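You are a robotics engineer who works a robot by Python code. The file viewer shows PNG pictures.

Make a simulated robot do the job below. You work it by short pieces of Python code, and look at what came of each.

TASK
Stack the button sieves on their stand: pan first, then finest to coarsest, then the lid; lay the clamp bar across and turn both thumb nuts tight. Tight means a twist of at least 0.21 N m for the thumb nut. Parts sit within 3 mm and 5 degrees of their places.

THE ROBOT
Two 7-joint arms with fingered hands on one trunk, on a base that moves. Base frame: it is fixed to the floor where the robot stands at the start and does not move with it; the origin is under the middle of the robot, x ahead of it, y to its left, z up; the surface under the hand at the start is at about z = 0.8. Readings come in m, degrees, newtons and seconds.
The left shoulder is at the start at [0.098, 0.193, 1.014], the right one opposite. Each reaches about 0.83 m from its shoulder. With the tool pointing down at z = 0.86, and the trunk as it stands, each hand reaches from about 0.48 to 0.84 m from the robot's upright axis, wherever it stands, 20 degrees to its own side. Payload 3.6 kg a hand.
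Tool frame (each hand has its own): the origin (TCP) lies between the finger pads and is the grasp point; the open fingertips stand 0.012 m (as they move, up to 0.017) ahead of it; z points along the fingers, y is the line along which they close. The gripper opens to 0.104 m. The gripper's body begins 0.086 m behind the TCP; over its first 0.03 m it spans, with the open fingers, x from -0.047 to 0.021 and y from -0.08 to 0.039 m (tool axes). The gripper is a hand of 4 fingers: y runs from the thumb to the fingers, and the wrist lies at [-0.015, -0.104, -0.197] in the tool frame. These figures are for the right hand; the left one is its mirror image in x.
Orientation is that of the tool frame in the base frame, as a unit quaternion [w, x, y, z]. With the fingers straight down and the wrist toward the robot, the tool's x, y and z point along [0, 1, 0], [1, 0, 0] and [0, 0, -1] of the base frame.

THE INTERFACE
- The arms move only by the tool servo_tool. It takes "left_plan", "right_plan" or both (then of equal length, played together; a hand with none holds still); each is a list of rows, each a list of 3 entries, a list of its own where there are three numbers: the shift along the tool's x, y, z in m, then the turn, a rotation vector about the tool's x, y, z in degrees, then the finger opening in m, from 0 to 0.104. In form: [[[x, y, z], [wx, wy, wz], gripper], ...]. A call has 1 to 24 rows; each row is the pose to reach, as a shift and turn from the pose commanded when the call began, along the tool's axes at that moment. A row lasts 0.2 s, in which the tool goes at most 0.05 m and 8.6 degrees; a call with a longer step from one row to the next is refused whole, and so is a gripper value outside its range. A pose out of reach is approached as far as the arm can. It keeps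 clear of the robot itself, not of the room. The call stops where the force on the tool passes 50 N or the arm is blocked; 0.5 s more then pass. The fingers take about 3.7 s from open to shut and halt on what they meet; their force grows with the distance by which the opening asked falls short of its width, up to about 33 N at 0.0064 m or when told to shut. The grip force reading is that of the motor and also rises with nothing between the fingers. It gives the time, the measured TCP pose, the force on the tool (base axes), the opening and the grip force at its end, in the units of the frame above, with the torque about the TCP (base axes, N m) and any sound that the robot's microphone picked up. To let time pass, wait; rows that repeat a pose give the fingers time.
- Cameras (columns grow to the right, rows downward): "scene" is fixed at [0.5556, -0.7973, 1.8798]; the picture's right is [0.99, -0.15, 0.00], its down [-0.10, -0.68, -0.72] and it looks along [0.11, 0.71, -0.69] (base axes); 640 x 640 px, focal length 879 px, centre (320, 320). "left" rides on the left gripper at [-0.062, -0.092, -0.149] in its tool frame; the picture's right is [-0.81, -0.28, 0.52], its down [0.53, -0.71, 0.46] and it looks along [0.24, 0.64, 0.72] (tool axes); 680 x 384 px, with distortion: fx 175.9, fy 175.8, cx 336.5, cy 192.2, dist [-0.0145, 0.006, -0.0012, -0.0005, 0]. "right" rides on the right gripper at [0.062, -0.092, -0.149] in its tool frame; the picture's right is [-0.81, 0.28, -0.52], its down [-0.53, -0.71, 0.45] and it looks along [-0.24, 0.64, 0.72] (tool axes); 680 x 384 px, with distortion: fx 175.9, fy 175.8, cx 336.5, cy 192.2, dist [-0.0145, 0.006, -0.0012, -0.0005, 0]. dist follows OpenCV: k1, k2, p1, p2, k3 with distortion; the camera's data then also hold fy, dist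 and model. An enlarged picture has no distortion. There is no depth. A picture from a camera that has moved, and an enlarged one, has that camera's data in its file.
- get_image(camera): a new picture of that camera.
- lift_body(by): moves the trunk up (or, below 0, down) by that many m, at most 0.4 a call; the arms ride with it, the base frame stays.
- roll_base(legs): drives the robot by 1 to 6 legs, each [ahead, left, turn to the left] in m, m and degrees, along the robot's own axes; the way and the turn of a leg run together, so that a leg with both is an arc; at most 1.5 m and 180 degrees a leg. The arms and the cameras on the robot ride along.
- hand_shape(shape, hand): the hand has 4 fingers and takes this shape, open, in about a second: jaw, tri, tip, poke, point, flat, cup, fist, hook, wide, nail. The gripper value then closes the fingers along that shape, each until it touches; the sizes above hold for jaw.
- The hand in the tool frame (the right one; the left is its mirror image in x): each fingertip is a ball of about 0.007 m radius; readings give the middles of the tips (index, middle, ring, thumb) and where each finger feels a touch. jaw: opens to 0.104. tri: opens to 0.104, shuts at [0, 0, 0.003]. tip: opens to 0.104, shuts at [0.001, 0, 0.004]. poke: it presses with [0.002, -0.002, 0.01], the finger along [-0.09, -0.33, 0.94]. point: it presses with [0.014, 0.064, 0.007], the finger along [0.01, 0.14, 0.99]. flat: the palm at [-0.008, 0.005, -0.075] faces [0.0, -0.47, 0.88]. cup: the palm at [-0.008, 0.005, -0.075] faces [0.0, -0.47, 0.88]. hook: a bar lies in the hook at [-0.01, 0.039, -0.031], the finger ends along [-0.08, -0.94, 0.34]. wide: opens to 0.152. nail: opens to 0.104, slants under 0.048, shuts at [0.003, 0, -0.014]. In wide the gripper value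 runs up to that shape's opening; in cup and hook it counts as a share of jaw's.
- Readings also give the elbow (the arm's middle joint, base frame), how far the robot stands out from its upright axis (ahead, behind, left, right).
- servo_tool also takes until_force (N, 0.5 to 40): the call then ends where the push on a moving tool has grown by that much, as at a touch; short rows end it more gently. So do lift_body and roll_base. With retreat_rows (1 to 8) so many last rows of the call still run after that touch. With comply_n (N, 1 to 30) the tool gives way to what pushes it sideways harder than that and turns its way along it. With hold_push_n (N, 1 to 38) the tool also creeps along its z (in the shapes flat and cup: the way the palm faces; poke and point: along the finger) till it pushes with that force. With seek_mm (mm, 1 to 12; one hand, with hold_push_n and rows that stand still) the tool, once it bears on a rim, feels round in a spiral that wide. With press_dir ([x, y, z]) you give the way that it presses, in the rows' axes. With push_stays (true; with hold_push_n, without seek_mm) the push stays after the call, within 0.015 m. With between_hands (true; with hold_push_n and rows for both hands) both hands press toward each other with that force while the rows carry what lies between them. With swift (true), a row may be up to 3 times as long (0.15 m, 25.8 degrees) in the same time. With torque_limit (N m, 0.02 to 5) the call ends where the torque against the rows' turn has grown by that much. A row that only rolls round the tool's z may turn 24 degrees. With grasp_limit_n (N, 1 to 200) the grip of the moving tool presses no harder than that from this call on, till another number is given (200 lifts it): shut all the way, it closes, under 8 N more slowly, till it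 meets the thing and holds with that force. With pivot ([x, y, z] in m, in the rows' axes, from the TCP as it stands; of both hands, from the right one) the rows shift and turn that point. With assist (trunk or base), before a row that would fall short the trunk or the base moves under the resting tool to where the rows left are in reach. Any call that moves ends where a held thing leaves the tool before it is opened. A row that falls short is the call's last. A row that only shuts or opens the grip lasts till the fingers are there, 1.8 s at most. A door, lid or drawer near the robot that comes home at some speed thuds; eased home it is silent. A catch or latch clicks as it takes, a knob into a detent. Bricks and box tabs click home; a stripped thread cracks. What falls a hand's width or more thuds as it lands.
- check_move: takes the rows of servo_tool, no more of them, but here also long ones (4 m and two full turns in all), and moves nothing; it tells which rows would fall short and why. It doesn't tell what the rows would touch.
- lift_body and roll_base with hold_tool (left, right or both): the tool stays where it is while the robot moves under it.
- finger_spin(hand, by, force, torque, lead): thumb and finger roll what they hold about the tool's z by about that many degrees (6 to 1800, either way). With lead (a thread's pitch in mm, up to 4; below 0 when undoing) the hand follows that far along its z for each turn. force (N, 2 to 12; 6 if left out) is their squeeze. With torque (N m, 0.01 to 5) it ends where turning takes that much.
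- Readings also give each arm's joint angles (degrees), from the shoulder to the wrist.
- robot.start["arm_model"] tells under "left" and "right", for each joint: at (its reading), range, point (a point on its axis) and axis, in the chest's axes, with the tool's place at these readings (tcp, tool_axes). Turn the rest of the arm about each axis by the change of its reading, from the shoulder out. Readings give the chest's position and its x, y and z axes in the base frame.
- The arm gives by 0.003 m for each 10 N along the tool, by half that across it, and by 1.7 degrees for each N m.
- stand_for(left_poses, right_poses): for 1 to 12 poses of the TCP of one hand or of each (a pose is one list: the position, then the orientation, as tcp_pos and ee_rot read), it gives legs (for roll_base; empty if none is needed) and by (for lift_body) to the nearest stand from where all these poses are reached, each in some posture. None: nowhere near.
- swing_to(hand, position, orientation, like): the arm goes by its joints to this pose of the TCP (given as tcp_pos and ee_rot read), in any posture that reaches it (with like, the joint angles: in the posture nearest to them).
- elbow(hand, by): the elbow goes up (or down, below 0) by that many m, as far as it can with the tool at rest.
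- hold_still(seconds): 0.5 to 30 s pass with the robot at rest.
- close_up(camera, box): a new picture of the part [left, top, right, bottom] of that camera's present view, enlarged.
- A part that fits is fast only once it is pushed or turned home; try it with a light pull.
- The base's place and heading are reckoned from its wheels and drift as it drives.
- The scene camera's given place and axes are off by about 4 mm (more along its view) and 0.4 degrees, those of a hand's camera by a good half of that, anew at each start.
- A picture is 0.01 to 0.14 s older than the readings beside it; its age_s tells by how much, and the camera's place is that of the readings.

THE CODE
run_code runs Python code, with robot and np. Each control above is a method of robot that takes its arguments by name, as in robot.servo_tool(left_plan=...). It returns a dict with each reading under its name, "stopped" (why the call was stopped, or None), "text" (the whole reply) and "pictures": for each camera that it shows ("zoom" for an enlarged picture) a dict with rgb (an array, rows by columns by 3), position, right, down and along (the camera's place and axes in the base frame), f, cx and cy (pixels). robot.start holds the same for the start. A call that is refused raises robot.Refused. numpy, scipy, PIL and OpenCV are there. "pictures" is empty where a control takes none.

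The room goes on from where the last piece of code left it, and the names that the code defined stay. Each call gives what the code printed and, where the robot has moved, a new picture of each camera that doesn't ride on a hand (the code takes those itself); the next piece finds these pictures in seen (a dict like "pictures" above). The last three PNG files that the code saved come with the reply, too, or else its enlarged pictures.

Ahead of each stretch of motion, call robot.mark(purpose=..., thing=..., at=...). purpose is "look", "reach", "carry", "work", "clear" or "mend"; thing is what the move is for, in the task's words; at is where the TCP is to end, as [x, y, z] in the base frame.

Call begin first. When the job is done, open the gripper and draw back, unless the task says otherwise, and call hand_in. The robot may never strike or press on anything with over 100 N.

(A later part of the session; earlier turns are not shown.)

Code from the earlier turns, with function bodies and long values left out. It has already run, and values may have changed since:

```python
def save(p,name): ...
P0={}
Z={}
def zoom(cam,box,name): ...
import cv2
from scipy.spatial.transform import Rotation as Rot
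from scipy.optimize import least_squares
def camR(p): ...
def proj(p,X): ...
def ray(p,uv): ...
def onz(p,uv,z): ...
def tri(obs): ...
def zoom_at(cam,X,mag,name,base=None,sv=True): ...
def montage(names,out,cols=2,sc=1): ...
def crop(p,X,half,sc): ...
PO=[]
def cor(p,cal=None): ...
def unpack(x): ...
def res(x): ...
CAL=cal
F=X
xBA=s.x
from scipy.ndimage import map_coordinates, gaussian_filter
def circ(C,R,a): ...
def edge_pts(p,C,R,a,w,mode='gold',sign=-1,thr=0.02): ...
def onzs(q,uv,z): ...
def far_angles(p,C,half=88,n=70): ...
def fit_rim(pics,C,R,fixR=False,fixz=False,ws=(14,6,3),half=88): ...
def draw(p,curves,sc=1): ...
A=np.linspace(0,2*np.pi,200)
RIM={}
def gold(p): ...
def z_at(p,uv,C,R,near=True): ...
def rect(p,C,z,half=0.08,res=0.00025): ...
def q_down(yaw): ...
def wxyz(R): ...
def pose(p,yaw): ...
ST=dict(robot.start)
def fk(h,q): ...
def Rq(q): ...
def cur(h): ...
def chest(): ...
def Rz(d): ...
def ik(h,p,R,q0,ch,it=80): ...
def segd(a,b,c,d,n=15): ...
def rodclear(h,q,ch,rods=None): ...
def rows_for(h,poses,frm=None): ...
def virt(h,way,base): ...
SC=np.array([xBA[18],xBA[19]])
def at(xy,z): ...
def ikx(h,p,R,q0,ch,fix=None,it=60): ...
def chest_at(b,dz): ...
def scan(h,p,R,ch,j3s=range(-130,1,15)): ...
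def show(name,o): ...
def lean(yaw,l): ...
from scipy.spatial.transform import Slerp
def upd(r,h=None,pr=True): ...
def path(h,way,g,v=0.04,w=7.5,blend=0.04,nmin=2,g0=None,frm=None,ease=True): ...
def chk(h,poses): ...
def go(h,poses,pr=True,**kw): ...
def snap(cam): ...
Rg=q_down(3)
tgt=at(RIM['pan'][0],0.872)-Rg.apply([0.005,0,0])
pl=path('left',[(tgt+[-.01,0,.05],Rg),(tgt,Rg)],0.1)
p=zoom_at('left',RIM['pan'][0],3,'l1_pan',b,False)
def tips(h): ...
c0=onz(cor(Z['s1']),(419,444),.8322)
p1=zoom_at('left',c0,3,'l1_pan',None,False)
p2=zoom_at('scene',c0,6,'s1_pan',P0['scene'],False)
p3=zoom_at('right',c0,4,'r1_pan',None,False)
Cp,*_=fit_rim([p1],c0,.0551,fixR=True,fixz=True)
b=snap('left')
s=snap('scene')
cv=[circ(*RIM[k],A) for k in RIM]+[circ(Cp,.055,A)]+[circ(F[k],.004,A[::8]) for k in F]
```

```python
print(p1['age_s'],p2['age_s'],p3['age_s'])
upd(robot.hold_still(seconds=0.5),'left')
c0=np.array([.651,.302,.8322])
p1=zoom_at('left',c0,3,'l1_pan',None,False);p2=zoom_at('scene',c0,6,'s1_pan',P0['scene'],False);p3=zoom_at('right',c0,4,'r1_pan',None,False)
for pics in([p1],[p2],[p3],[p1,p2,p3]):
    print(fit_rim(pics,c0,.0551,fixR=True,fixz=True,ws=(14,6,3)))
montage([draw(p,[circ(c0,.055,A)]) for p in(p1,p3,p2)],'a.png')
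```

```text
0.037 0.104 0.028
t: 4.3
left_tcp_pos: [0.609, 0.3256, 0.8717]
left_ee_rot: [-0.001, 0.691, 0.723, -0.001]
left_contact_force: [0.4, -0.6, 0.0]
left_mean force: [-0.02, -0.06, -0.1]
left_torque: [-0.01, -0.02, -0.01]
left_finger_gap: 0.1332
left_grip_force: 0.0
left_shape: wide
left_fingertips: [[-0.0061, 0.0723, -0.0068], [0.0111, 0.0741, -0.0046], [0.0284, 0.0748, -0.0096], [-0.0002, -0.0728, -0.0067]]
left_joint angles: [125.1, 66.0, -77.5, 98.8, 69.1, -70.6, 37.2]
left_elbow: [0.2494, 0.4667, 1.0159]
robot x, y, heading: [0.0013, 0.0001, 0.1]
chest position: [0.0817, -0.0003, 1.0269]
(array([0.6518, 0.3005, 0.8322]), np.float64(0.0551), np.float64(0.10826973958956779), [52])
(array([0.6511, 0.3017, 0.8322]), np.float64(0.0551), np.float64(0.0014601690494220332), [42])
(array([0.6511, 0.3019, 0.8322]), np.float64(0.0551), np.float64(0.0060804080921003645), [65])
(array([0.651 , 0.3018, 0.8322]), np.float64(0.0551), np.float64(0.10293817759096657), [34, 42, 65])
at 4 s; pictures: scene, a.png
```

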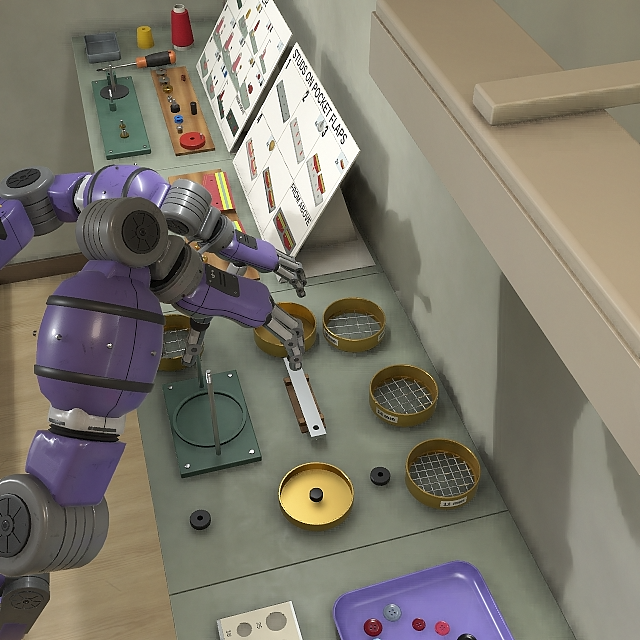

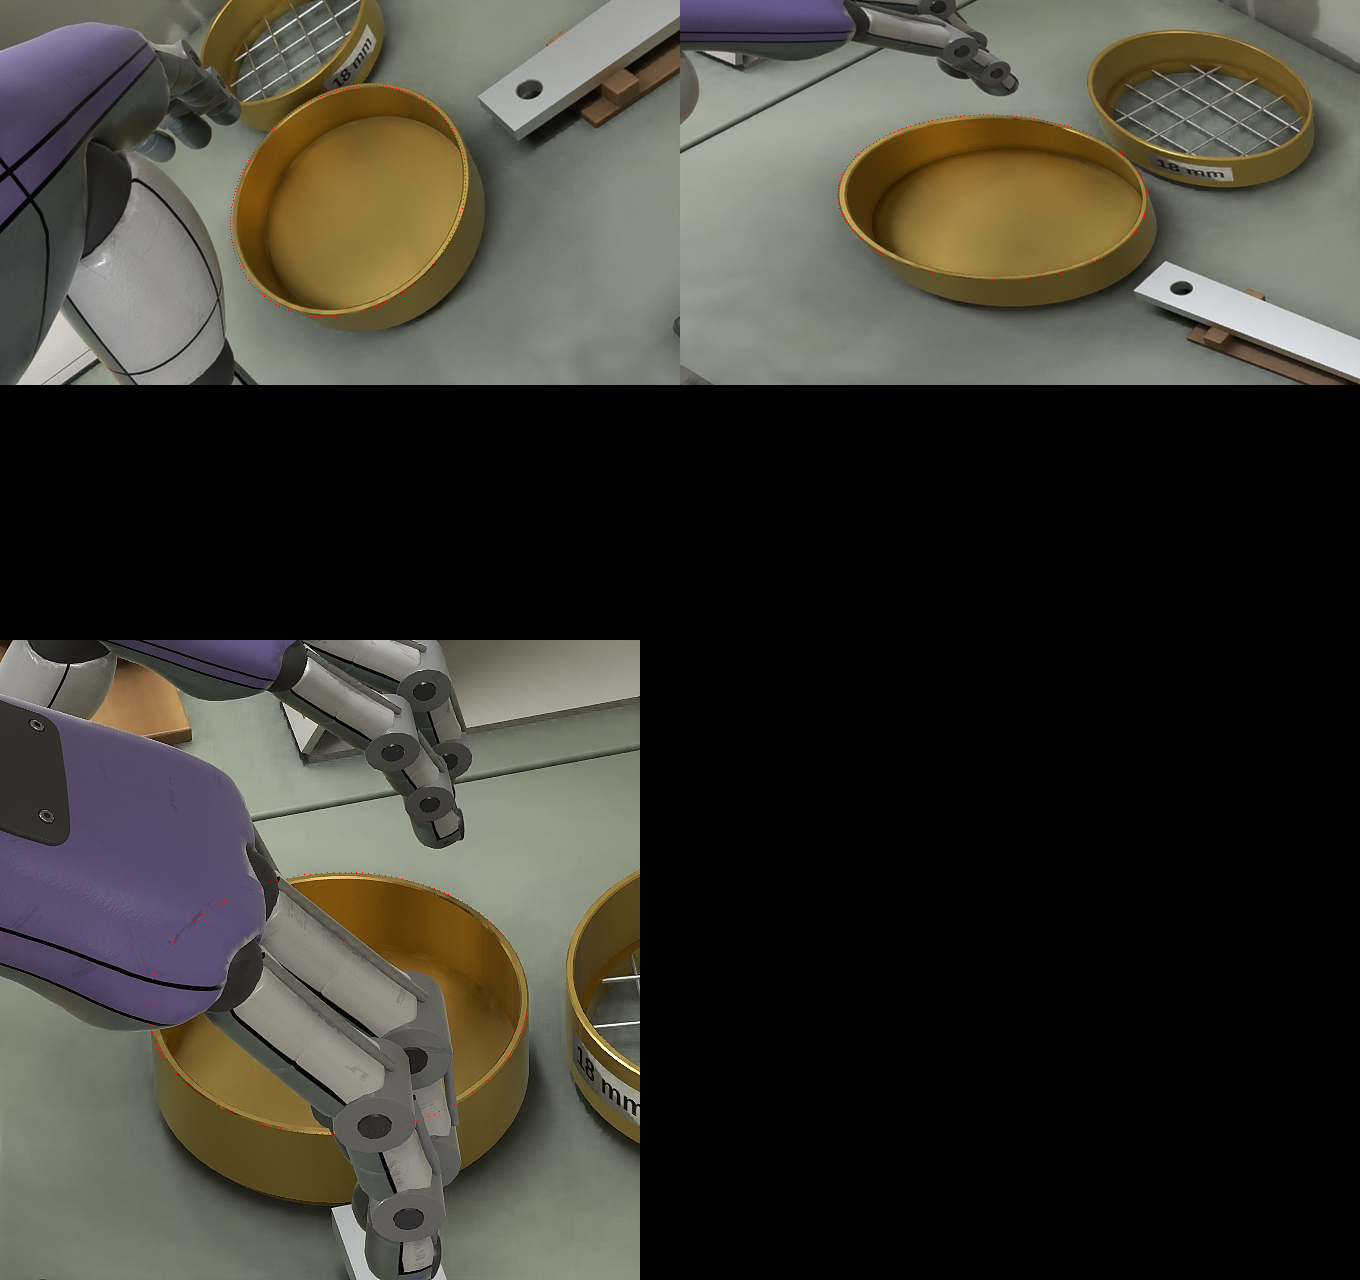

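```python
RIM['pan']=(np.array([.6511,.3018,.8322]),.0551)
b=snap('left');V1={k:zoom_at('left',F[k],6,'l1_'+k,b,False) for k in('b_fl','holeL','holeR','nutF')}
for k in('s14','s18','s22'): V1[k]=zoom_at('left',RIM[k][0],4 if k!='s22' else 3,'l1_'+k,b,False)
V1['pan']=p1
Rg=q_down(-53); off=np.array([0.005,0.0045,0]); tg=np.array([.6513,.3013,.817])-Rg.apply(off)
pl=path('left',[(at(tg,.862),Rg),(tg,Rg)],0.134,v=0.018,blend=0.015)
if chk('left',pl):
    robot.mark(purpose='reach',thing='pan',at=tg.tolist())
    r=go('left',pl)
    b=snap('left');zoom_at('left',RIM['pan'][0],2.3,'a1',b,False);zoom_at('right',RIM['pan'][0],5,'a2',None,False);zoom_at('scene',RIM['pan'][0],6,'a3',P0['scene'],False)
    montage([draw(Z[n],[circ(*RIM['pan'],A)]) for n in('a1','a2','a3')],'a.png')
```

```text
12 rows: every row is in reach
left fingertips at the last pose, as now bent (base frame): [[0.685, 0.241, 0.824], [0.699, 0.25, 0.822], [0.713, 0.26, 0.826], [0.601, 0.361, 0.824]]
t: 7.1
left_tcp_pos: [0.646, 0.3026, 0.8161]
left_ee_rot: [0.002, 0.947, 0.321, 0.0]
left_contact_force: [0.3, 0.1, -0.8]
left_torque: [0.0, -0.02, 0.01]
left_finger_gap: 0.1332
left_grip_force: 0.2
left_shape: wide
left_fingertips: [[-0.0061, 0.0723, -0.0068], [0.0111, 0.0741, -0.0046], [0.0284, 0.0748, -0.0096], [-0.0002, -0.0728, -0.0067]]
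left_joint angles: [116.8, 52.9, -71.4, 65.9, 105.3, -68.9, -44.5]
left_elbow: [0.3052, 0.4222, 0.9848]
left joints allow a turn about the tool's z of: [30.0, -180.0]
robot x, y, heading: [0.0013, 0.0001, 0.1]
chest position: [0.0824, 0.0011, 1.0248]
at 7 s; pictures: scene, a.png
```

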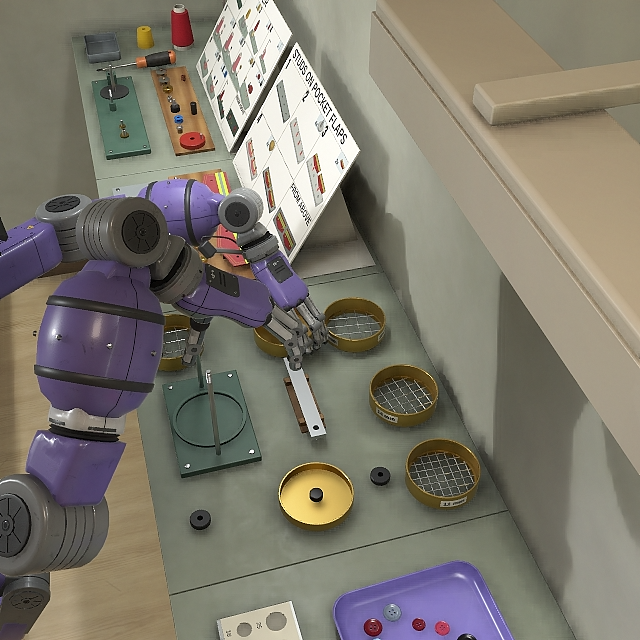

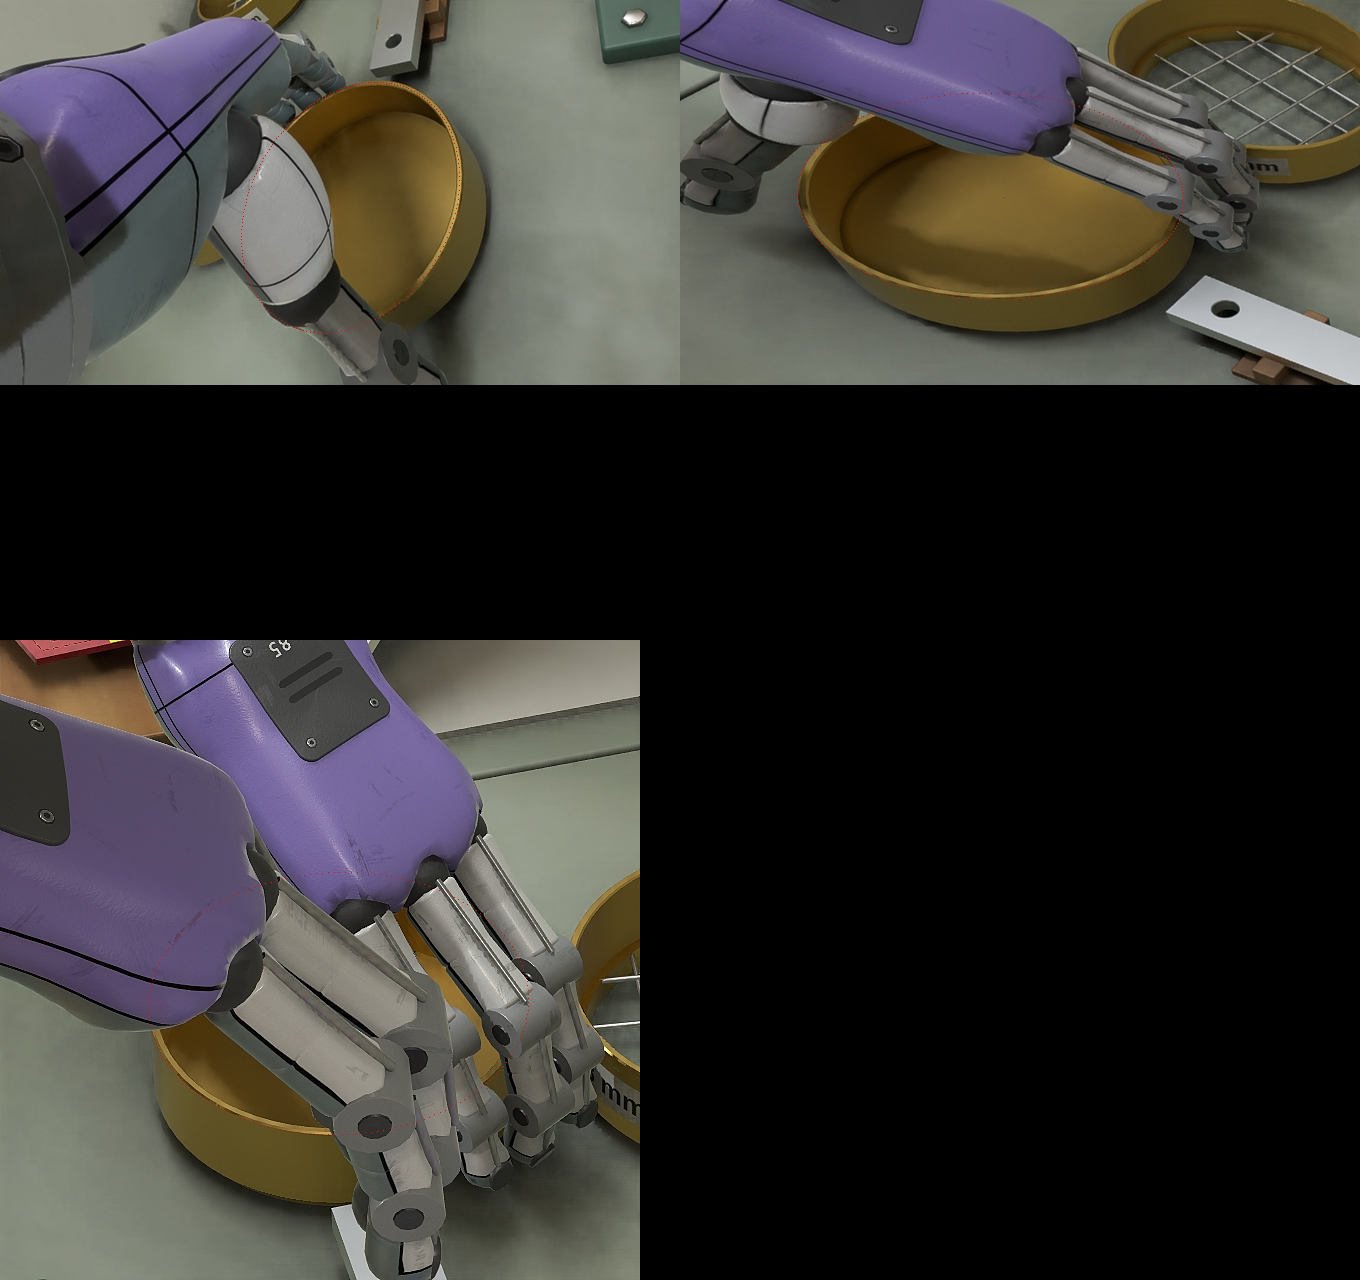

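```python
b=snap('left');V2={k:zoom_at('left',F[k],6,'l2_'+k,b,False) for k in('b_fl','b_fr','b_nl','b_nr','holeL','holeR','nutF','knob')}
def grip(h,g,n=1,**kw): return upd(robot.servo_tool(**{h+'_plan':[[[0,0,0],[0,0,0],g]]*n},**kw),h)
r=grip('left',0.0,grasp_limit_n=12)
b=snap('left');zoom_at('left',RIM['pan'][0]+[-.01,.015,0],2,'a1',b,False);zoom_at('right',RIM['pan'][0],4.5,'a2',None,False);zoom_at('scene',RIM['pan'][0],6,'a3',P0['scene'],False)
montage([draw(Z[n],[circ(*RIM['pan'],A)]) for n in('a1','a2','a3')],'a.png')
```

```text
t: 9.0
left_tcp_pos: [0.6472, 0.3036, 0.8177]
left_ee_rot: [0.003, 0.947, 0.32, 0.001]
left_contact_force: [0.8, 0.3, 1.6]
left_mean force: [0.04, 0.03, 0.78]
left_torque: [-0.03, -0.04, 0.01]
left_finger_gap: 0.1134
left_grip_force: 11.7
left_shape: wide
left_fingertips: [[-0.0064, 0.0621, -0.0001], [0.0112, 0.0609, 0.0027], [0.0277, 0.058, 0.0009], [-0.0005, -0.0586, 0.0007]]
left_touch: [[-0.0054, 0.056, -0.0166], [0.0108, 0.056, 0.0039], [0.0249, 0.0522, 0.0007], [0.0007, -0.0518, -0.0169]]
left_joint angles: [116.9, 52.9, -71.3, 66.0, 105.4, -68.9, -44.5]
left_elbow: [0.3074, 0.4269, 0.9844]
left joints allow a turn about the tool's z of: [30.0, -180.0]
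robot x, y, heading: [0.0013, 0.0001, 0.1]
chest position: [0.0823, 0.001, 1.0248]
at 9 s; pictures: scene, a.png
```

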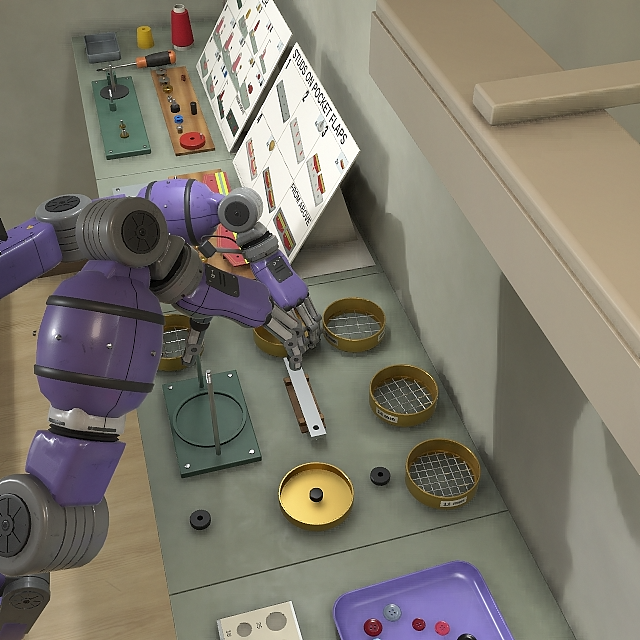

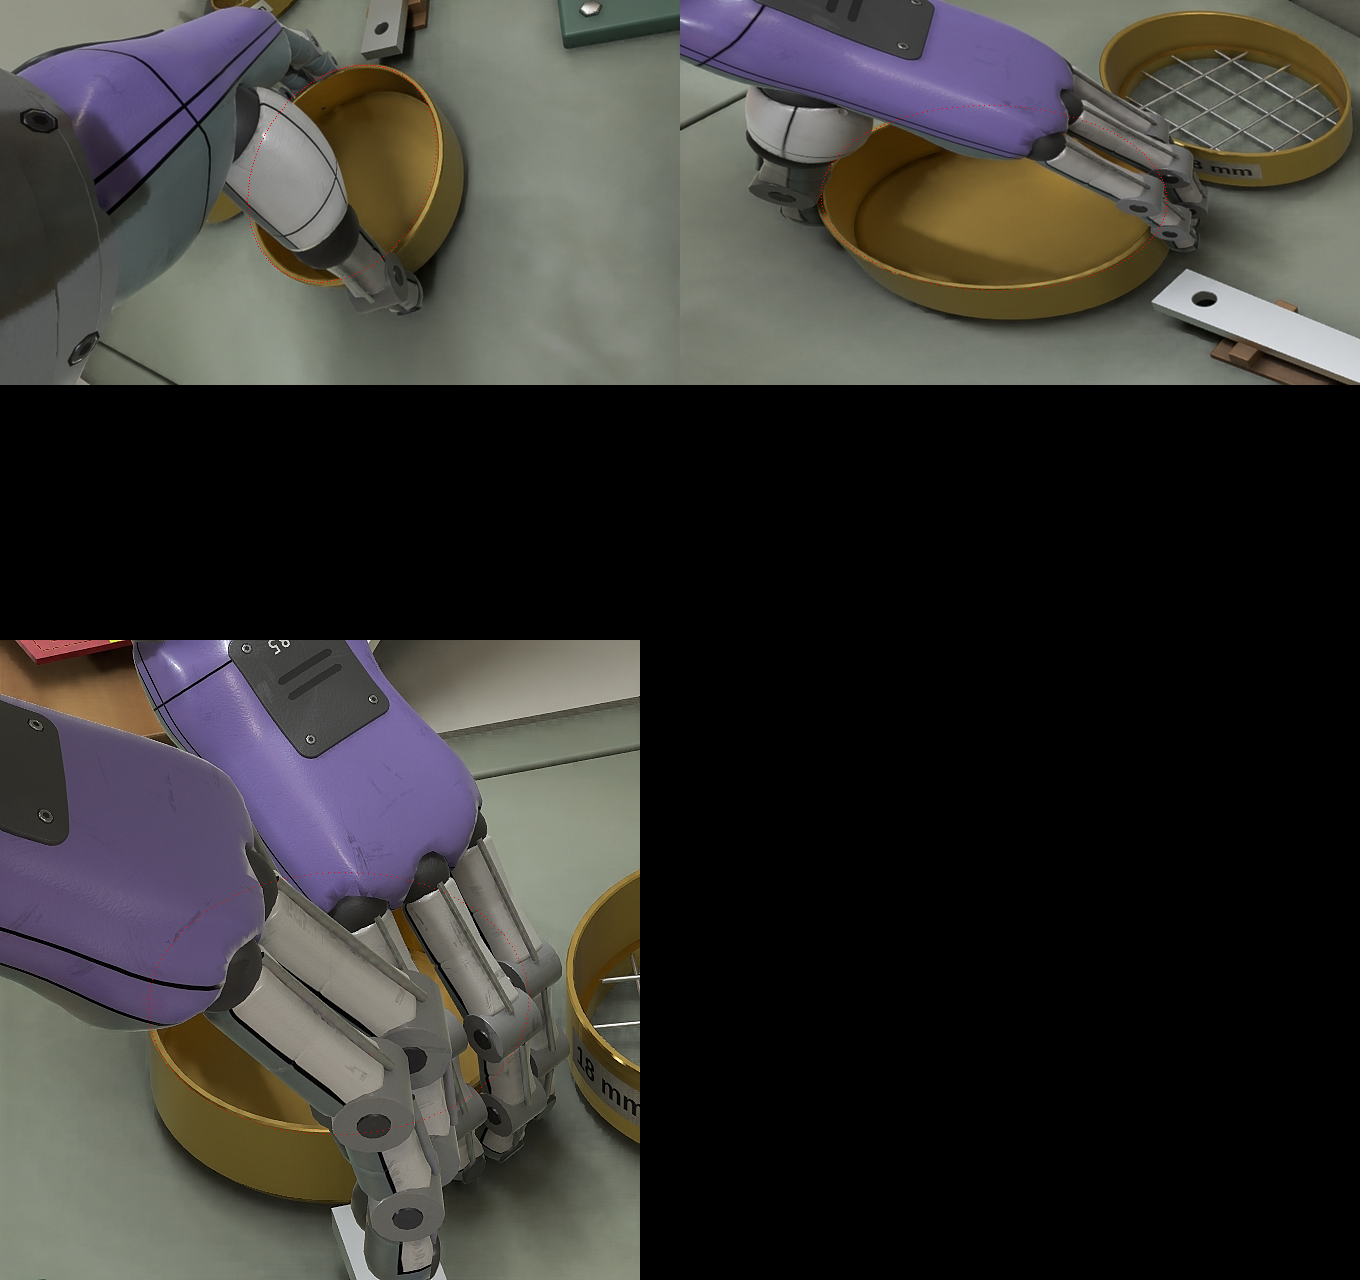

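```python
def sheet(items,out,cols=4,half=50,sc=3):
    ims=[];info=[]
    for p,k,X in items:
        im,o=crop(cor(p),X,half,sc); im=im.copy(); cv2.putText(im,k,(3,14),0,0.5,(255,0,0),1); ims.append(im); info.append((p,k,o))
    montage(ims,out,cols=cols); return info,cols,2*half*sc
def clicks(sh,uvs):
    info,cols,W=sh; o=[]
    for u,v in uvs:
        i=int(v//W)*cols+int(u//W); p,k,(l,t,sc)=info[i]; o.append((p,k,np.array([l+(u%W)/sc,t+(v%W)/sc])))
    return o
for p in V1.values(): p['view']='V1'
for p in V2.values(): p['view']='V2'
sh=sheet([(V[k],k,F[k]) for V in(V1,V2) for k in V if k in F],'a.png')
```

```text
at 9 s; pictures: a.png
```

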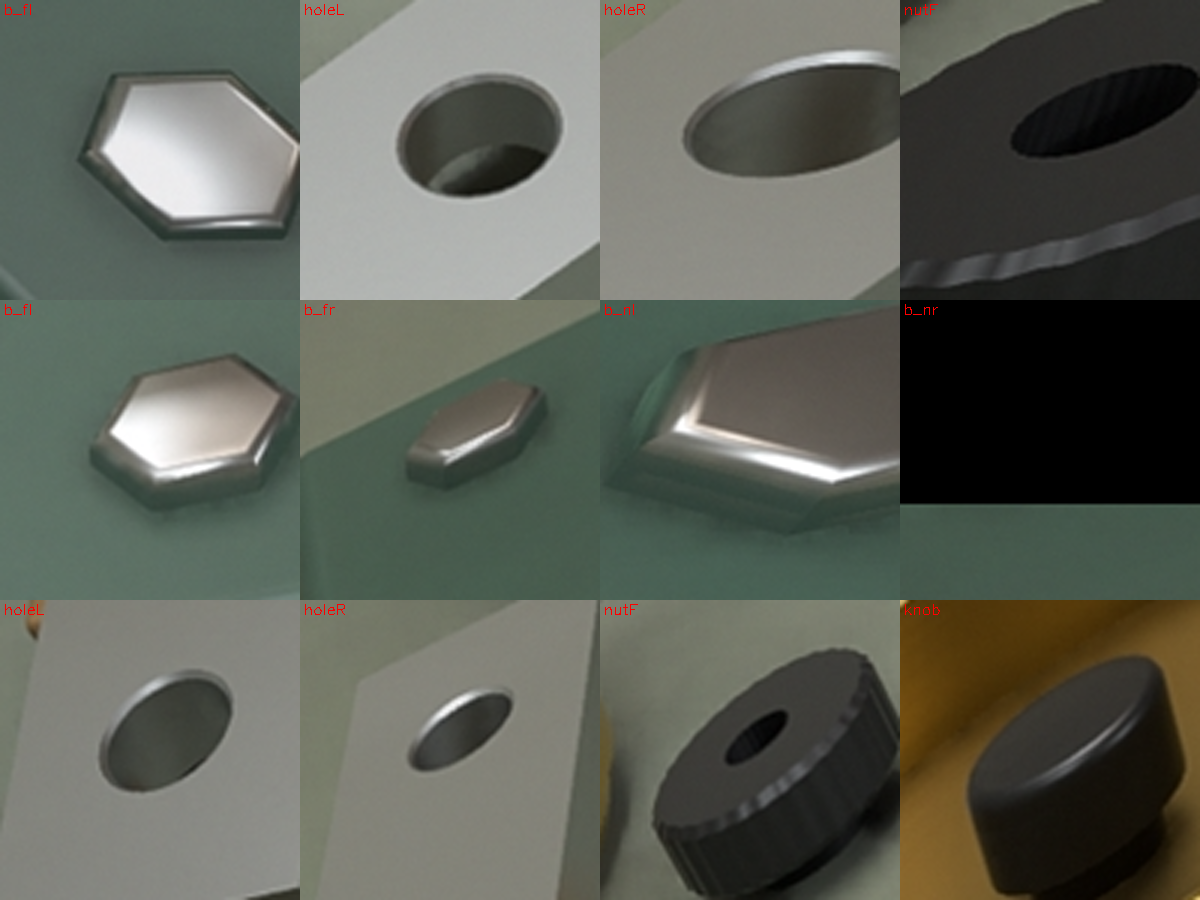

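```python
for p,k,uv in PO: p.setdefault('view',None if p['cam']=='scene' else p['cam']+'0')
PO+=clicks(sh,[(196.5,150),(479.5,134),(805,113),(1105,111),(195,418),(476,416),(166,730.5),(461,729),(757,737.5),(1066,721)])
VIEW={}
def cor(p,cal=None,view=None):
    e=(cal or CAL)[p['cam']]+(VIEW if view is None else view).get(p.get('view'),0); R=camR(p); q=dict(p)
    q['position']=p['position']+R.T@e[:3]; R2=cv2.Rodrigues(np.array(e[3:]))[0].T@R
    q['right'],q['down'],q['along']=R2; return q
def BA():
    global CAL,F,xBA,VIEW,SC
    vs=sorted({p['view'] for p,_,_ in PO if p['view']})
    def res(x):
        cal,X=unpack(x); vw={v:x[38+6*i:44+6*i] for i,v in enumerate(vs)}; r=[]
        for p,k,uv in PO: r+=list((proj(cor(p,cal,vw),X[k])[0]-uv)/((0.7 if k[0]=='b' or k=='knob' else 0.4)*(1.5 if str(p['view'])[0]=='V' else 1)))
        r+=list(cal['scene']/np.r_[.004,.004,.008,[np.radians(.4)]*3])
        for c in('left','right'): r+=list(cal[c]/np.r_[.0022,.0022,.003,[np.radians(.25)]*3])
        for v in vs: r+=list(vw[v]/np.r_[[.0003]*3,[np.radians(.06)]*3])
        return np.array(r)
    s=least_squares(res,np.r_[xBA[:38],np.zeros(6*len(vs))],x_scale=.001); CAL,F=unpack(s.x); xBA=s.x; VIEW={v:s.x[38+6*i:44+6*i] for i,v in enumerate(vs)}; SC=xBA[18:20].copy()
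    print(np.round(s.fun[58:],1))
    for c in CAL: print(c,CAL[c][:3]*1000,np.degrees(CAL[c][3:]))
    print(s.x[18:30],np.degrees(s.x[[20,28]])); print(F)
    print(np.sqrt(np.diag(np.linalg.inv(s.jac.T@s.jac)))[18:38]*1000)
BA()
print(fit_rim([V1['pan']],RIM['pan'][0],.0551,fixR=True), fit_rim([Z['l_s18'],Z['r_s18'],Z['s18']],RIM['s18'][0],.0551))
def touch_center(h,R=0.0548):
    T=np.array([t for t in ST[h+'_touch'] if t is not None and len(t)==3],float)
    s=least_squares(lambda c:np.r_[np.linalg.norm(T[:,:2]-c[:2],axis=1)-c[2],0.01*(c[2]-R)],[0,0,R]); return s.x,s.fun
print(touch_center('left'))
C,*_=fit_rim([Z['a1']],RIM['pan'][0]+[0,0,.001],.0551,fixR=True,half=130); p,R=cur('left'); print(C,_,R.inv().apply(C-p))
def simulate(h,poses,rods=None):
    q=np.array(ST[h+'_joint angles']); ch=chest(); out=[]
    for p,R,g in poses:
        q,e=ik(h,p,R,q,ch); c=rodclear(h,q,ch,rods); rr=rods or (F['rodL'],F['rodR'])
        print(np.round(p,3),'e%.3f'%e,np.round(q),'clear %d %s'%(c[0]*1000,c[1]),'tcp-rod %d'%(1000*min(np.linalg.norm(p[:2]-r[:2]) for r in rr)),'elbow',np.round(ch[0]+ch[1]@fk(h,q)[2][3],2))
YAW=np.degrees(xBA[20]); ex=Rz(YAW).apply([1,0,0]); ey=Rz(YAW).apply([0,1,0])
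Rp_=q_down(YAW); o=Rp_.apply([.003,.0025,0])
way=[(at(p,.885),R),(at(SC+.125*ex[:2]+.02*ey[:2],.965)-o,q_down(-15)),(at(SC+.06*ex[:2],.965)-o,q_down(3)),(at(SC,.93)-o,Rp_),(at(SC,.862)-o,Rp_)]
pl=path('left',way,0.0,v=.03,blend=.04); simulate('left',pl); chk('left',pl)
```

```text
[-0.4  0.1  0.3  0.6  0.5 -0.2 -0.6  0.1  0.3  0.8 -0.5 -0.6 -0.2  0.6  0.2  0.2 -0.2 -0.1  0.  -0.5  0.8 -0.7 -0.7  0.8 -1.5 -0.6 -0.2  1.   0.  -0.4 -0.2
  0.4  1.   0.4  0.6 -0.  -0.5 -0.6 -0.6  0.3  0.7 -0.1 -0.8  0.5  0.4 -0.6 -1.1 -0.8 -0.2  0.   0.2  0.6 -0.1  1.   0.9 -0.5 -0.5  0.1  1.3 -0.2 -0.1 -0.1
 -0.1  0.1  0.2 -0. ]
scene [-5.8975 -2.3751 -1.3332] [ 0.4123  0.0115 -0.1434]
left [-0.4327  0.9146  2.9224] [ 0.1002  0.1427 -0.0004]
right [-1.0029 -1.3128 -1.6865] [ 0.0707  0.1857 -0.018 ]
[0.51   0.1236 0.133  0.0498 0.0828 0.8146 0.0717 0.996  0.6631 0.1441 0.1337 0.8237] [7.6218 7.6627]
{'b_fl': array([0.5484, 0.2123, 0.8146]), 'b_nl': array([0.4496, 0.1991, 0.8146]), 'b_nr': array([0.4716, 0.0349, 0.8146]), 'b_fr': array([0.5703, 0.0481, 0.8146]), 'rodR': array([0.5195, 0.0525, 0.996 ]), 'rodL': array([0.5005, 0.1947, 0.996 ]), 'holeR': array([0.6727, 0.073 , 0.8237]), 'holeL': array([0.6535, 0.2152, 0.8237]), 'knob': array([ 0.6557, -0.0468,  0.8214]), 'nutF': array([ 0.7562, -0.0219,  0.8139]), 'nutN': array([ 0.4861, -0.0602,  0.8139])}
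[0.5285 0.5035 1.9508 0.0777 0.1275 1.7907 0.1088 1.7277 0.5188 0.5456 2.097  1.7792 0.7265 0.6616 1.7975 0.7232 0.7217 0.7342 0.6373 1.7917]
(array([0.6508, 0.3022, 0.8337]), np.float64(0.0551), np.float64(0.06368158209023658), [52]) (array([0.7715, 0.2975, 0.8341]), np.float64(0.05482473844991666), np.float64(0.08560992510341786), [70, 70, 70])
(array([0.0033, 0.0024, 0.0543]), array([ 0.0001, -0.0001,  0.0001, -0.    , -0.    ]))
[0.6484 0.3027 0.8339] [np.float64(0.0551), np.float64(0.0986151153417325), [50]] [ 0.0004  0.0015 -0.0162]
[0.647 0.304 0.831] e0.000 [119.  52. -71.  65. 105. -71. -44.] clear 124 cam tcp-rod 182 elbow [0.31 0.42 0.99]
[0.647 0.304 0.855] e0.000 [121.  52. -71.  65. 105. -73. -43.] clear 124 cam tcp-rod 182 elbow [0.31 0.42 1.  ]
[0.647 0.299 0.881] e0.000 [124.  52. -71.  66. 104. -75. -39.] clear 121 cam tcp-rod 179 elbow [0.31 0.42 1.01]
[0.644 0.279 0.899] e0.000 [126.  53. -72.  72. 101. -73. -28.] clear 98 cam tcp-rod 166 elbow [0.31 0.42 1.02]
[0.641 0.253 0.913] e0.000 [128.  53. -73.  79.  96. -71. -14.] clear 74 cam tcp-rod 152 elbow [0.31 0.43 1.03]
[0.638 0.227 0.927] e0.000 [131.  52. -75.  84.  91. -71.  -0.] clear 63 cam tcp-rod 141 elbow [0.31 0.42 1.03]
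[0.635 0.202 0.941] e0.000 [134.  50. -76.  88.  86. -72.  13.] clear 70 cam tcp-rod 134 elbow [0.32 0.41 1.04]
[0.631 0.176 0.954] e0.000 [136.  47. -78.  91.  81. -75.  26.] clear 78 flange tcp-rod 132 elbow [0.33 0.4  1.06]
[0.62  0.155 0.964] e0.000 [139.  45. -79.  95.  77. -79.  38.] clear 75 flange tcp-rod 126 elbow [0.33 0.39 1.07]
[0.597 0.142 0.965] e0.000 [140.  44. -80. 102.  74. -84.  52.] clear 65 palm tcp-rod 110 elbow [0.33 0.39 1.07]
[0.572 0.131 0.963] e0.000 [142.  44. -81. 108.  72. -89.  64.] clear 57 palm tcp-rod 94 elbow [0.33 0.39 1.08]
[0.547 0.126 0.953] e0.000 [142.  44. -81. 114.  72. -93.  72.] clear 43 palm tcp-rod 78 elbow [0.33 0.39 1.08]
[0.522 0.122 0.938] e0.000 [141.  45. -82. 121.  71. -95.  79.] clear 30 palm tcp-rod 69 elbow [0.33 0.39 1.07]
[0.509 0.12  0.916] e0.000 [139.  46. -83. 125.  69. -95.  84.] clear 23 palm tcp-rod 68 elbow [0.33 0.4  1.07]
[0.508 0.12  0.887] e0.000 [136.  47. -85. 127.  65. -93.  86.] clear 22 palm tcp-rod 68 elbow [0.33 0.4  1.05]
[0.508 0.12  0.869] e0.000 [134.  47. -87. 128.  62. -92.  87.] clear 22 palm tcp-rod 68 elbow [0.33 0.4  1.04]
[0.508 0.12  0.862] e0.000 [134.  47. -87. 128.  61. -92.  87.] clear 22 palm tcp-rod 68 elbow [0.33 0.4  1.04]
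17 rows: every row is in reach
left fingertips at the last pose, as now bent (base frame): [[0.568, 0.122, 0.861], [0.565, 0.138, 0.858], [0.56, 0.155, 0.86], [0.447, 0.112, 0.86]]
at 9 s; pictures: scene
```

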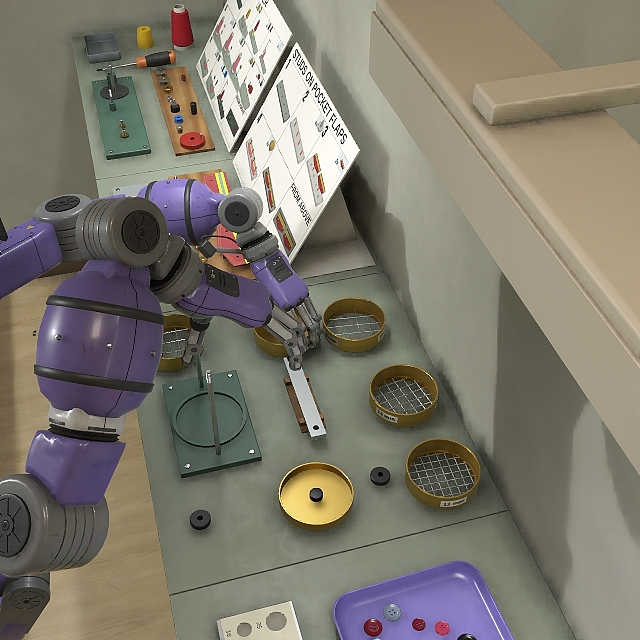

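```python
p,R=cur('left'); o=Rp_.apply([.002,.002,0])
way=[(at(p,.885),R),(at(SC+.125*ex[:2]+.01*ey[:2],.955)-o,q_down(-15)),(at(SC+.06*ex[:2],.955)-o,q_down(3)),(at(SC,.92)-o,Rp_),(at(SC,.85)-o,Rp_)]
robot.mark(purpose='carry',thing='pan',at=(at(SC,.83)-o).tolist())
r=go('left',path('left',way,0.0,v=.028,blend=.04))
b=snap('left');save(b,'b.png');p,R=cur('left');Ch=p+R.apply([.001,.002,-.0165])
zoom_at('left',Ch,3,'a1',b,False);zoom_at('right',Ch,4.5,'a2',None,False);zoom_at('scene',Ch,5,'a3',P0['scene'],False)
montage([draw(Z[n],[circ(Ch,.055,A),circ(at(SC,.818),.058,A)]) for n in('a1','a2','a3')],'a.png')
```

```text
t: 13.0
left_tcp_pos: [0.506, 0.1213, 0.8499]
left_ee_rot: [-0.005, 0.66, 0.751, 0.002]
left_contact_force: [1.0, 0.4, -1.9]
left_torque: [0.0, 0.01, -0.03]
left_finger_gap: 0.1005
left_grip_force: 11.8
left_shape: wide
left_fingertips: [[-0.0067, 0.0645, -0.0007], [0.0108, 0.0617, 0.0038], [0.0278, 0.0587, 0.0008], [-0.0003, -0.0569, 0.0018]]
left_touch: [[-0.0059, 0.0573, -0.0148], [0.0111, 0.0576, 0.004], [0.0246, 0.0548, -0.0003], [-0.0002, -0.0509, -0.0152]]
left_joint angles: [132.4, 47.0, -89.1, 128.5, 59.0, -90.9, 88.0]
left_elbow: [0.3338, 0.4007, 1.0361]
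left joints allow a turn about the tool's z of: [240.0, -120.0]
robot x, y, heading: [0.0013, 0.0001, 0.1]
chest position: [0.0814, 0.0011, 1.0261]
at 13 s; pictures: scene, b.png, a.png
```

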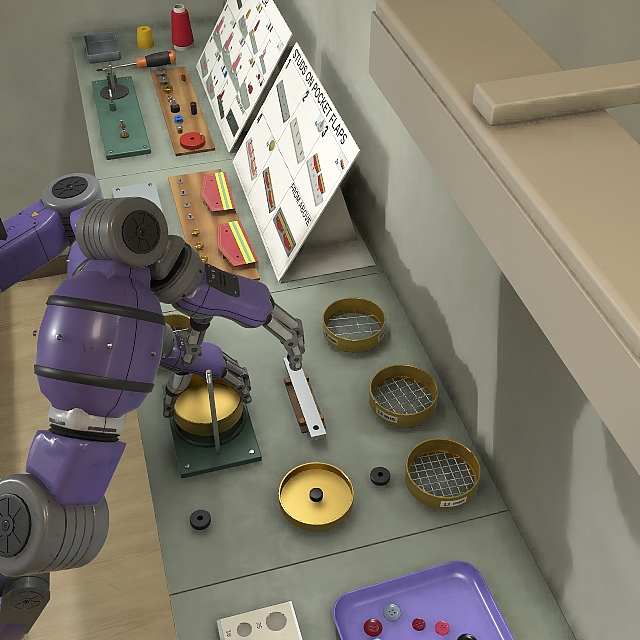

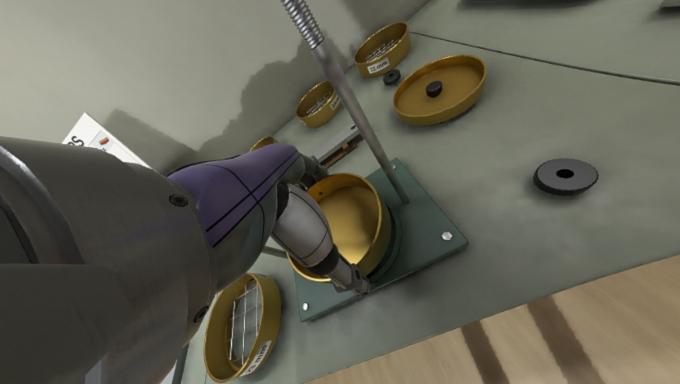

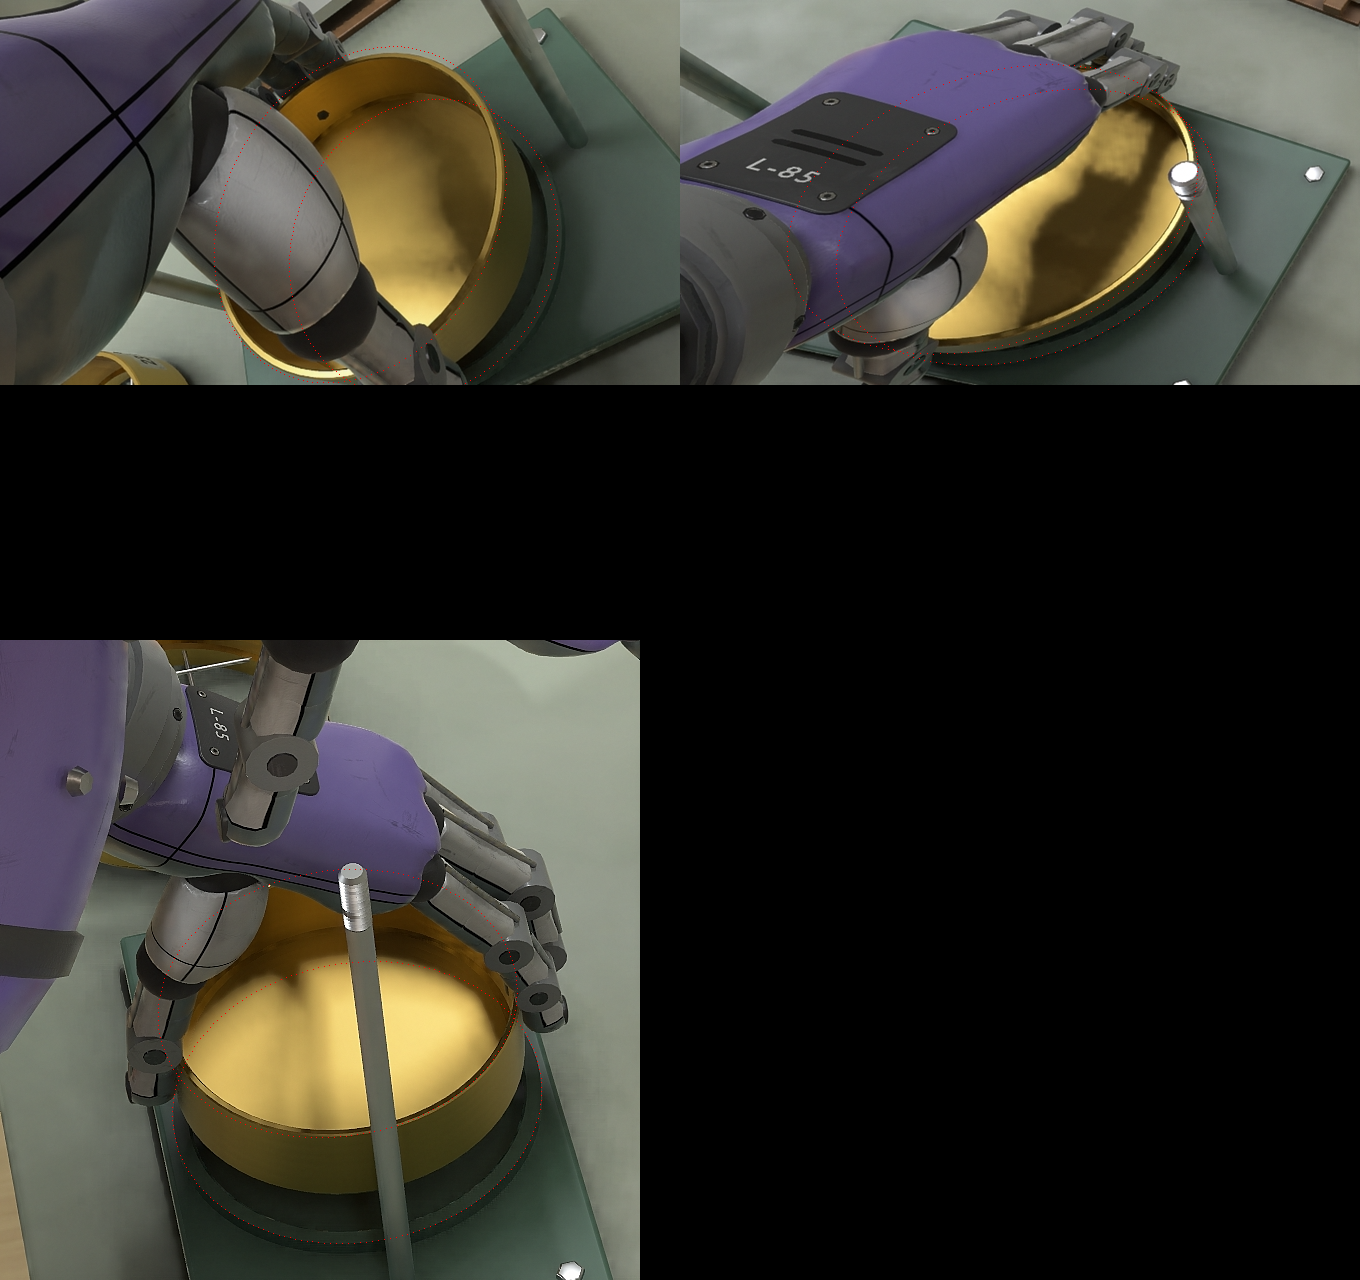

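```python
def cyl_pts(x,R,dz,a):
    Rm=cv2.Rodrigues(np.array([x[3],x[4],0.]))[0]
    return x[:3]+np.c_[R*np.cos(a),R*np.sin(a),np.full(len(a),dz)]@Rm.T
def lab(p):
    if 'lab' not in p: p['lab']=gaussian_filter(np.asarray(p['rgb']).astype(float)/255,(0.6,0.6,0))
    return p['lab']
def edges2(p,x,R,dz,a,w,mode='gold',thr=0.025):
    q=cor(p); uv=proj(q,cyl_pts(x,R,dz,a)); t=proj(q,cyl_pts(x,R,dz,a+1e-3))-uv; o=proj(q,cyl_pts(x,R+1e-4,dz,a))-uv
    n=np.c_[t[:,1],-t[:,0]]; n/=np.linalg.norm(n,axis=1)[:,None]; n*=np.sign((n*o).sum(1))[:,None]
    im=gold(p); s=np.arange(-w,w+.01,0.25); H,W=im.shape; out=[]
    for u,nn,aa in zip(uv,n,a):
        P=u+s[:,None]*nn
        if P.min()<2 or P[:,0].max()>W-2 or P[:,1].max()>H-2: continue
        co=[P[:,1]-.5,P[:,0]-.5]
        gc=np.linalg.norm([gaussian_filter(np.gradient(map_coordinates(lab(p)[...,c],co,order=1),s),2) for c in range(3)],axis=0)
        if mode=='gold':
            g=gaussian_filter(-np.gradient(map_coordinates(im,co,order=1),s),2); i=np.argmax(g)
            if g[i]<thr or i in(0,len(s)-1): continue
            rb=gaussian_filter(-np.gradient(map_coordinates(lab(p)[...,0]-lab(p)[...,2],co,order=1),s),2)
            lo=max(i-5,0); i=lo+np.argmax(rb[lo:i+6])
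        else:
            i=np.argmax(gc)
            if gc[i]<thr or i in(0,len(s)-1): continue
        out.append(np.r_[P[i],nn,aa])
    return np.array(out).reshape(-1,5)
RS=0.0549
def fit_cyl(pics,C,H=0.0278,tilt=(0,0),free=(0,1,2,3,4),ws=(14,7,3,2),R=RS):
    x=np.r_[C,tilt].astype(float); free=list(free); x0=x.copy()
    for w in ws:
        obs=[]
        for p in pics:
            d=np.linalg.norm(x[:2]-p['position'][:2]); hn=np.degrees(np.arccos(min(1,R/d)))
            af=far_angles(p,x,180-hn-3,110); an=far_angles(p,x,max(hn-6,1),60)+np.pi
            obs+=[(cor(p),0.,edges2(p,x,R,0.,af,w))]
            if H: obs+=[(cor(p),-H,edges2(p,x,R,-H,an,w))]
        def f(y):
            xx=x.copy();xx[free]=y
            return np.concatenate([((proj(q,cyl_pts(xx,R,dz,E[:,4]))-E[:,:2])*E[:,2:4]).sum(1) for q,dz,E in obs if len(E)]+[(xx-x0)/[.02,.02,.02,.2,.2]])
        s=least_squares(f,x[free],loss='cauchy',f_scale=max(0.4,w/7),x_scale=[.001,.001,.001,.02,.02][:len(free)]); x[free]=s.x
    return x,round(float(np.median(np.abs(s.fun))),2),[len(o[2]) for o in obs],int((np.abs(s.fun)<.7).sum())
def rep(nm,o): print(nm,o[0][:3],'tilt',np.round(np.degrees(o[0][3:]),2),o[1:])
Z['a1']=zoom_at('left',Ch+[0,0,-.015],2.5,'a1',b,False); zoom_at('scene',at(SC,.84),6,'a3',P0['scene'],False)
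for ns in(['a1'],['a2'],['a3'],['a1','a2','a3']):
    o=fit_cyl([Z[n] for n in ns],Ch); rep(ns,o)
xh=o[0]; print(touch_center('left'), p+R.apply(np.r_[touch_center('left')[0][:2],-.015]))
montage([draw(Z[n],[cyl_pts(xh,RS,0,A),cyl_pts(xh,RS,-.0278,A),circ(at(SC,.818),.058,A),circ(at(SC,.818),.0535,A)],1.4) for n in('a1','a2','a3')],'a.png')
V3={k:zoom_at('left',F[k],5,'l3_'+k,b,False) for k in('b_nl','b_nr','nutN','knob','nutF')}
br=snap('right');V3r={k:zoom_at('right',F[k],6,'r3_'+k,br,False) for k in('b_fr','b_nr','rodR')}
for q in list(V3.values())+[Z['a1']]: q['view']='V3'
for q in list(V3r.values())+[Z['a2']]: q['view']='V3r'
sh=sheet([(V[k],k,F[k]) for V in(V3,V3r) for k in V],'b.png')
```

```text
['a1'] [0.5093 0.1238 0.8631] tilt [1.31 0.78] (0.12, [63, 26], 87)
['a2'] [0.5075 0.122  0.8707] tilt [ 6.24 -2.93] (0.12, [12, 32], 47)
['a3'] [0.5091 0.1288 0.8599] tilt [0.27 0.51] (0.06, [2, 48], 55)
['a1', 'a2', 'a3'] [0.5098 0.1259 0.8627] tilt [-1.48  0.97] (0.34, [53, 3, 9, 40, 1, 37], 98)
(array([0.005 , 0.0035, 0.0547]), array([ 0.0001, -0.0003,  0.0002, -0.    , -0.    ])) [0.509  0.1266 0.8649]
at 13 s; pictures: a.png, b.png
```

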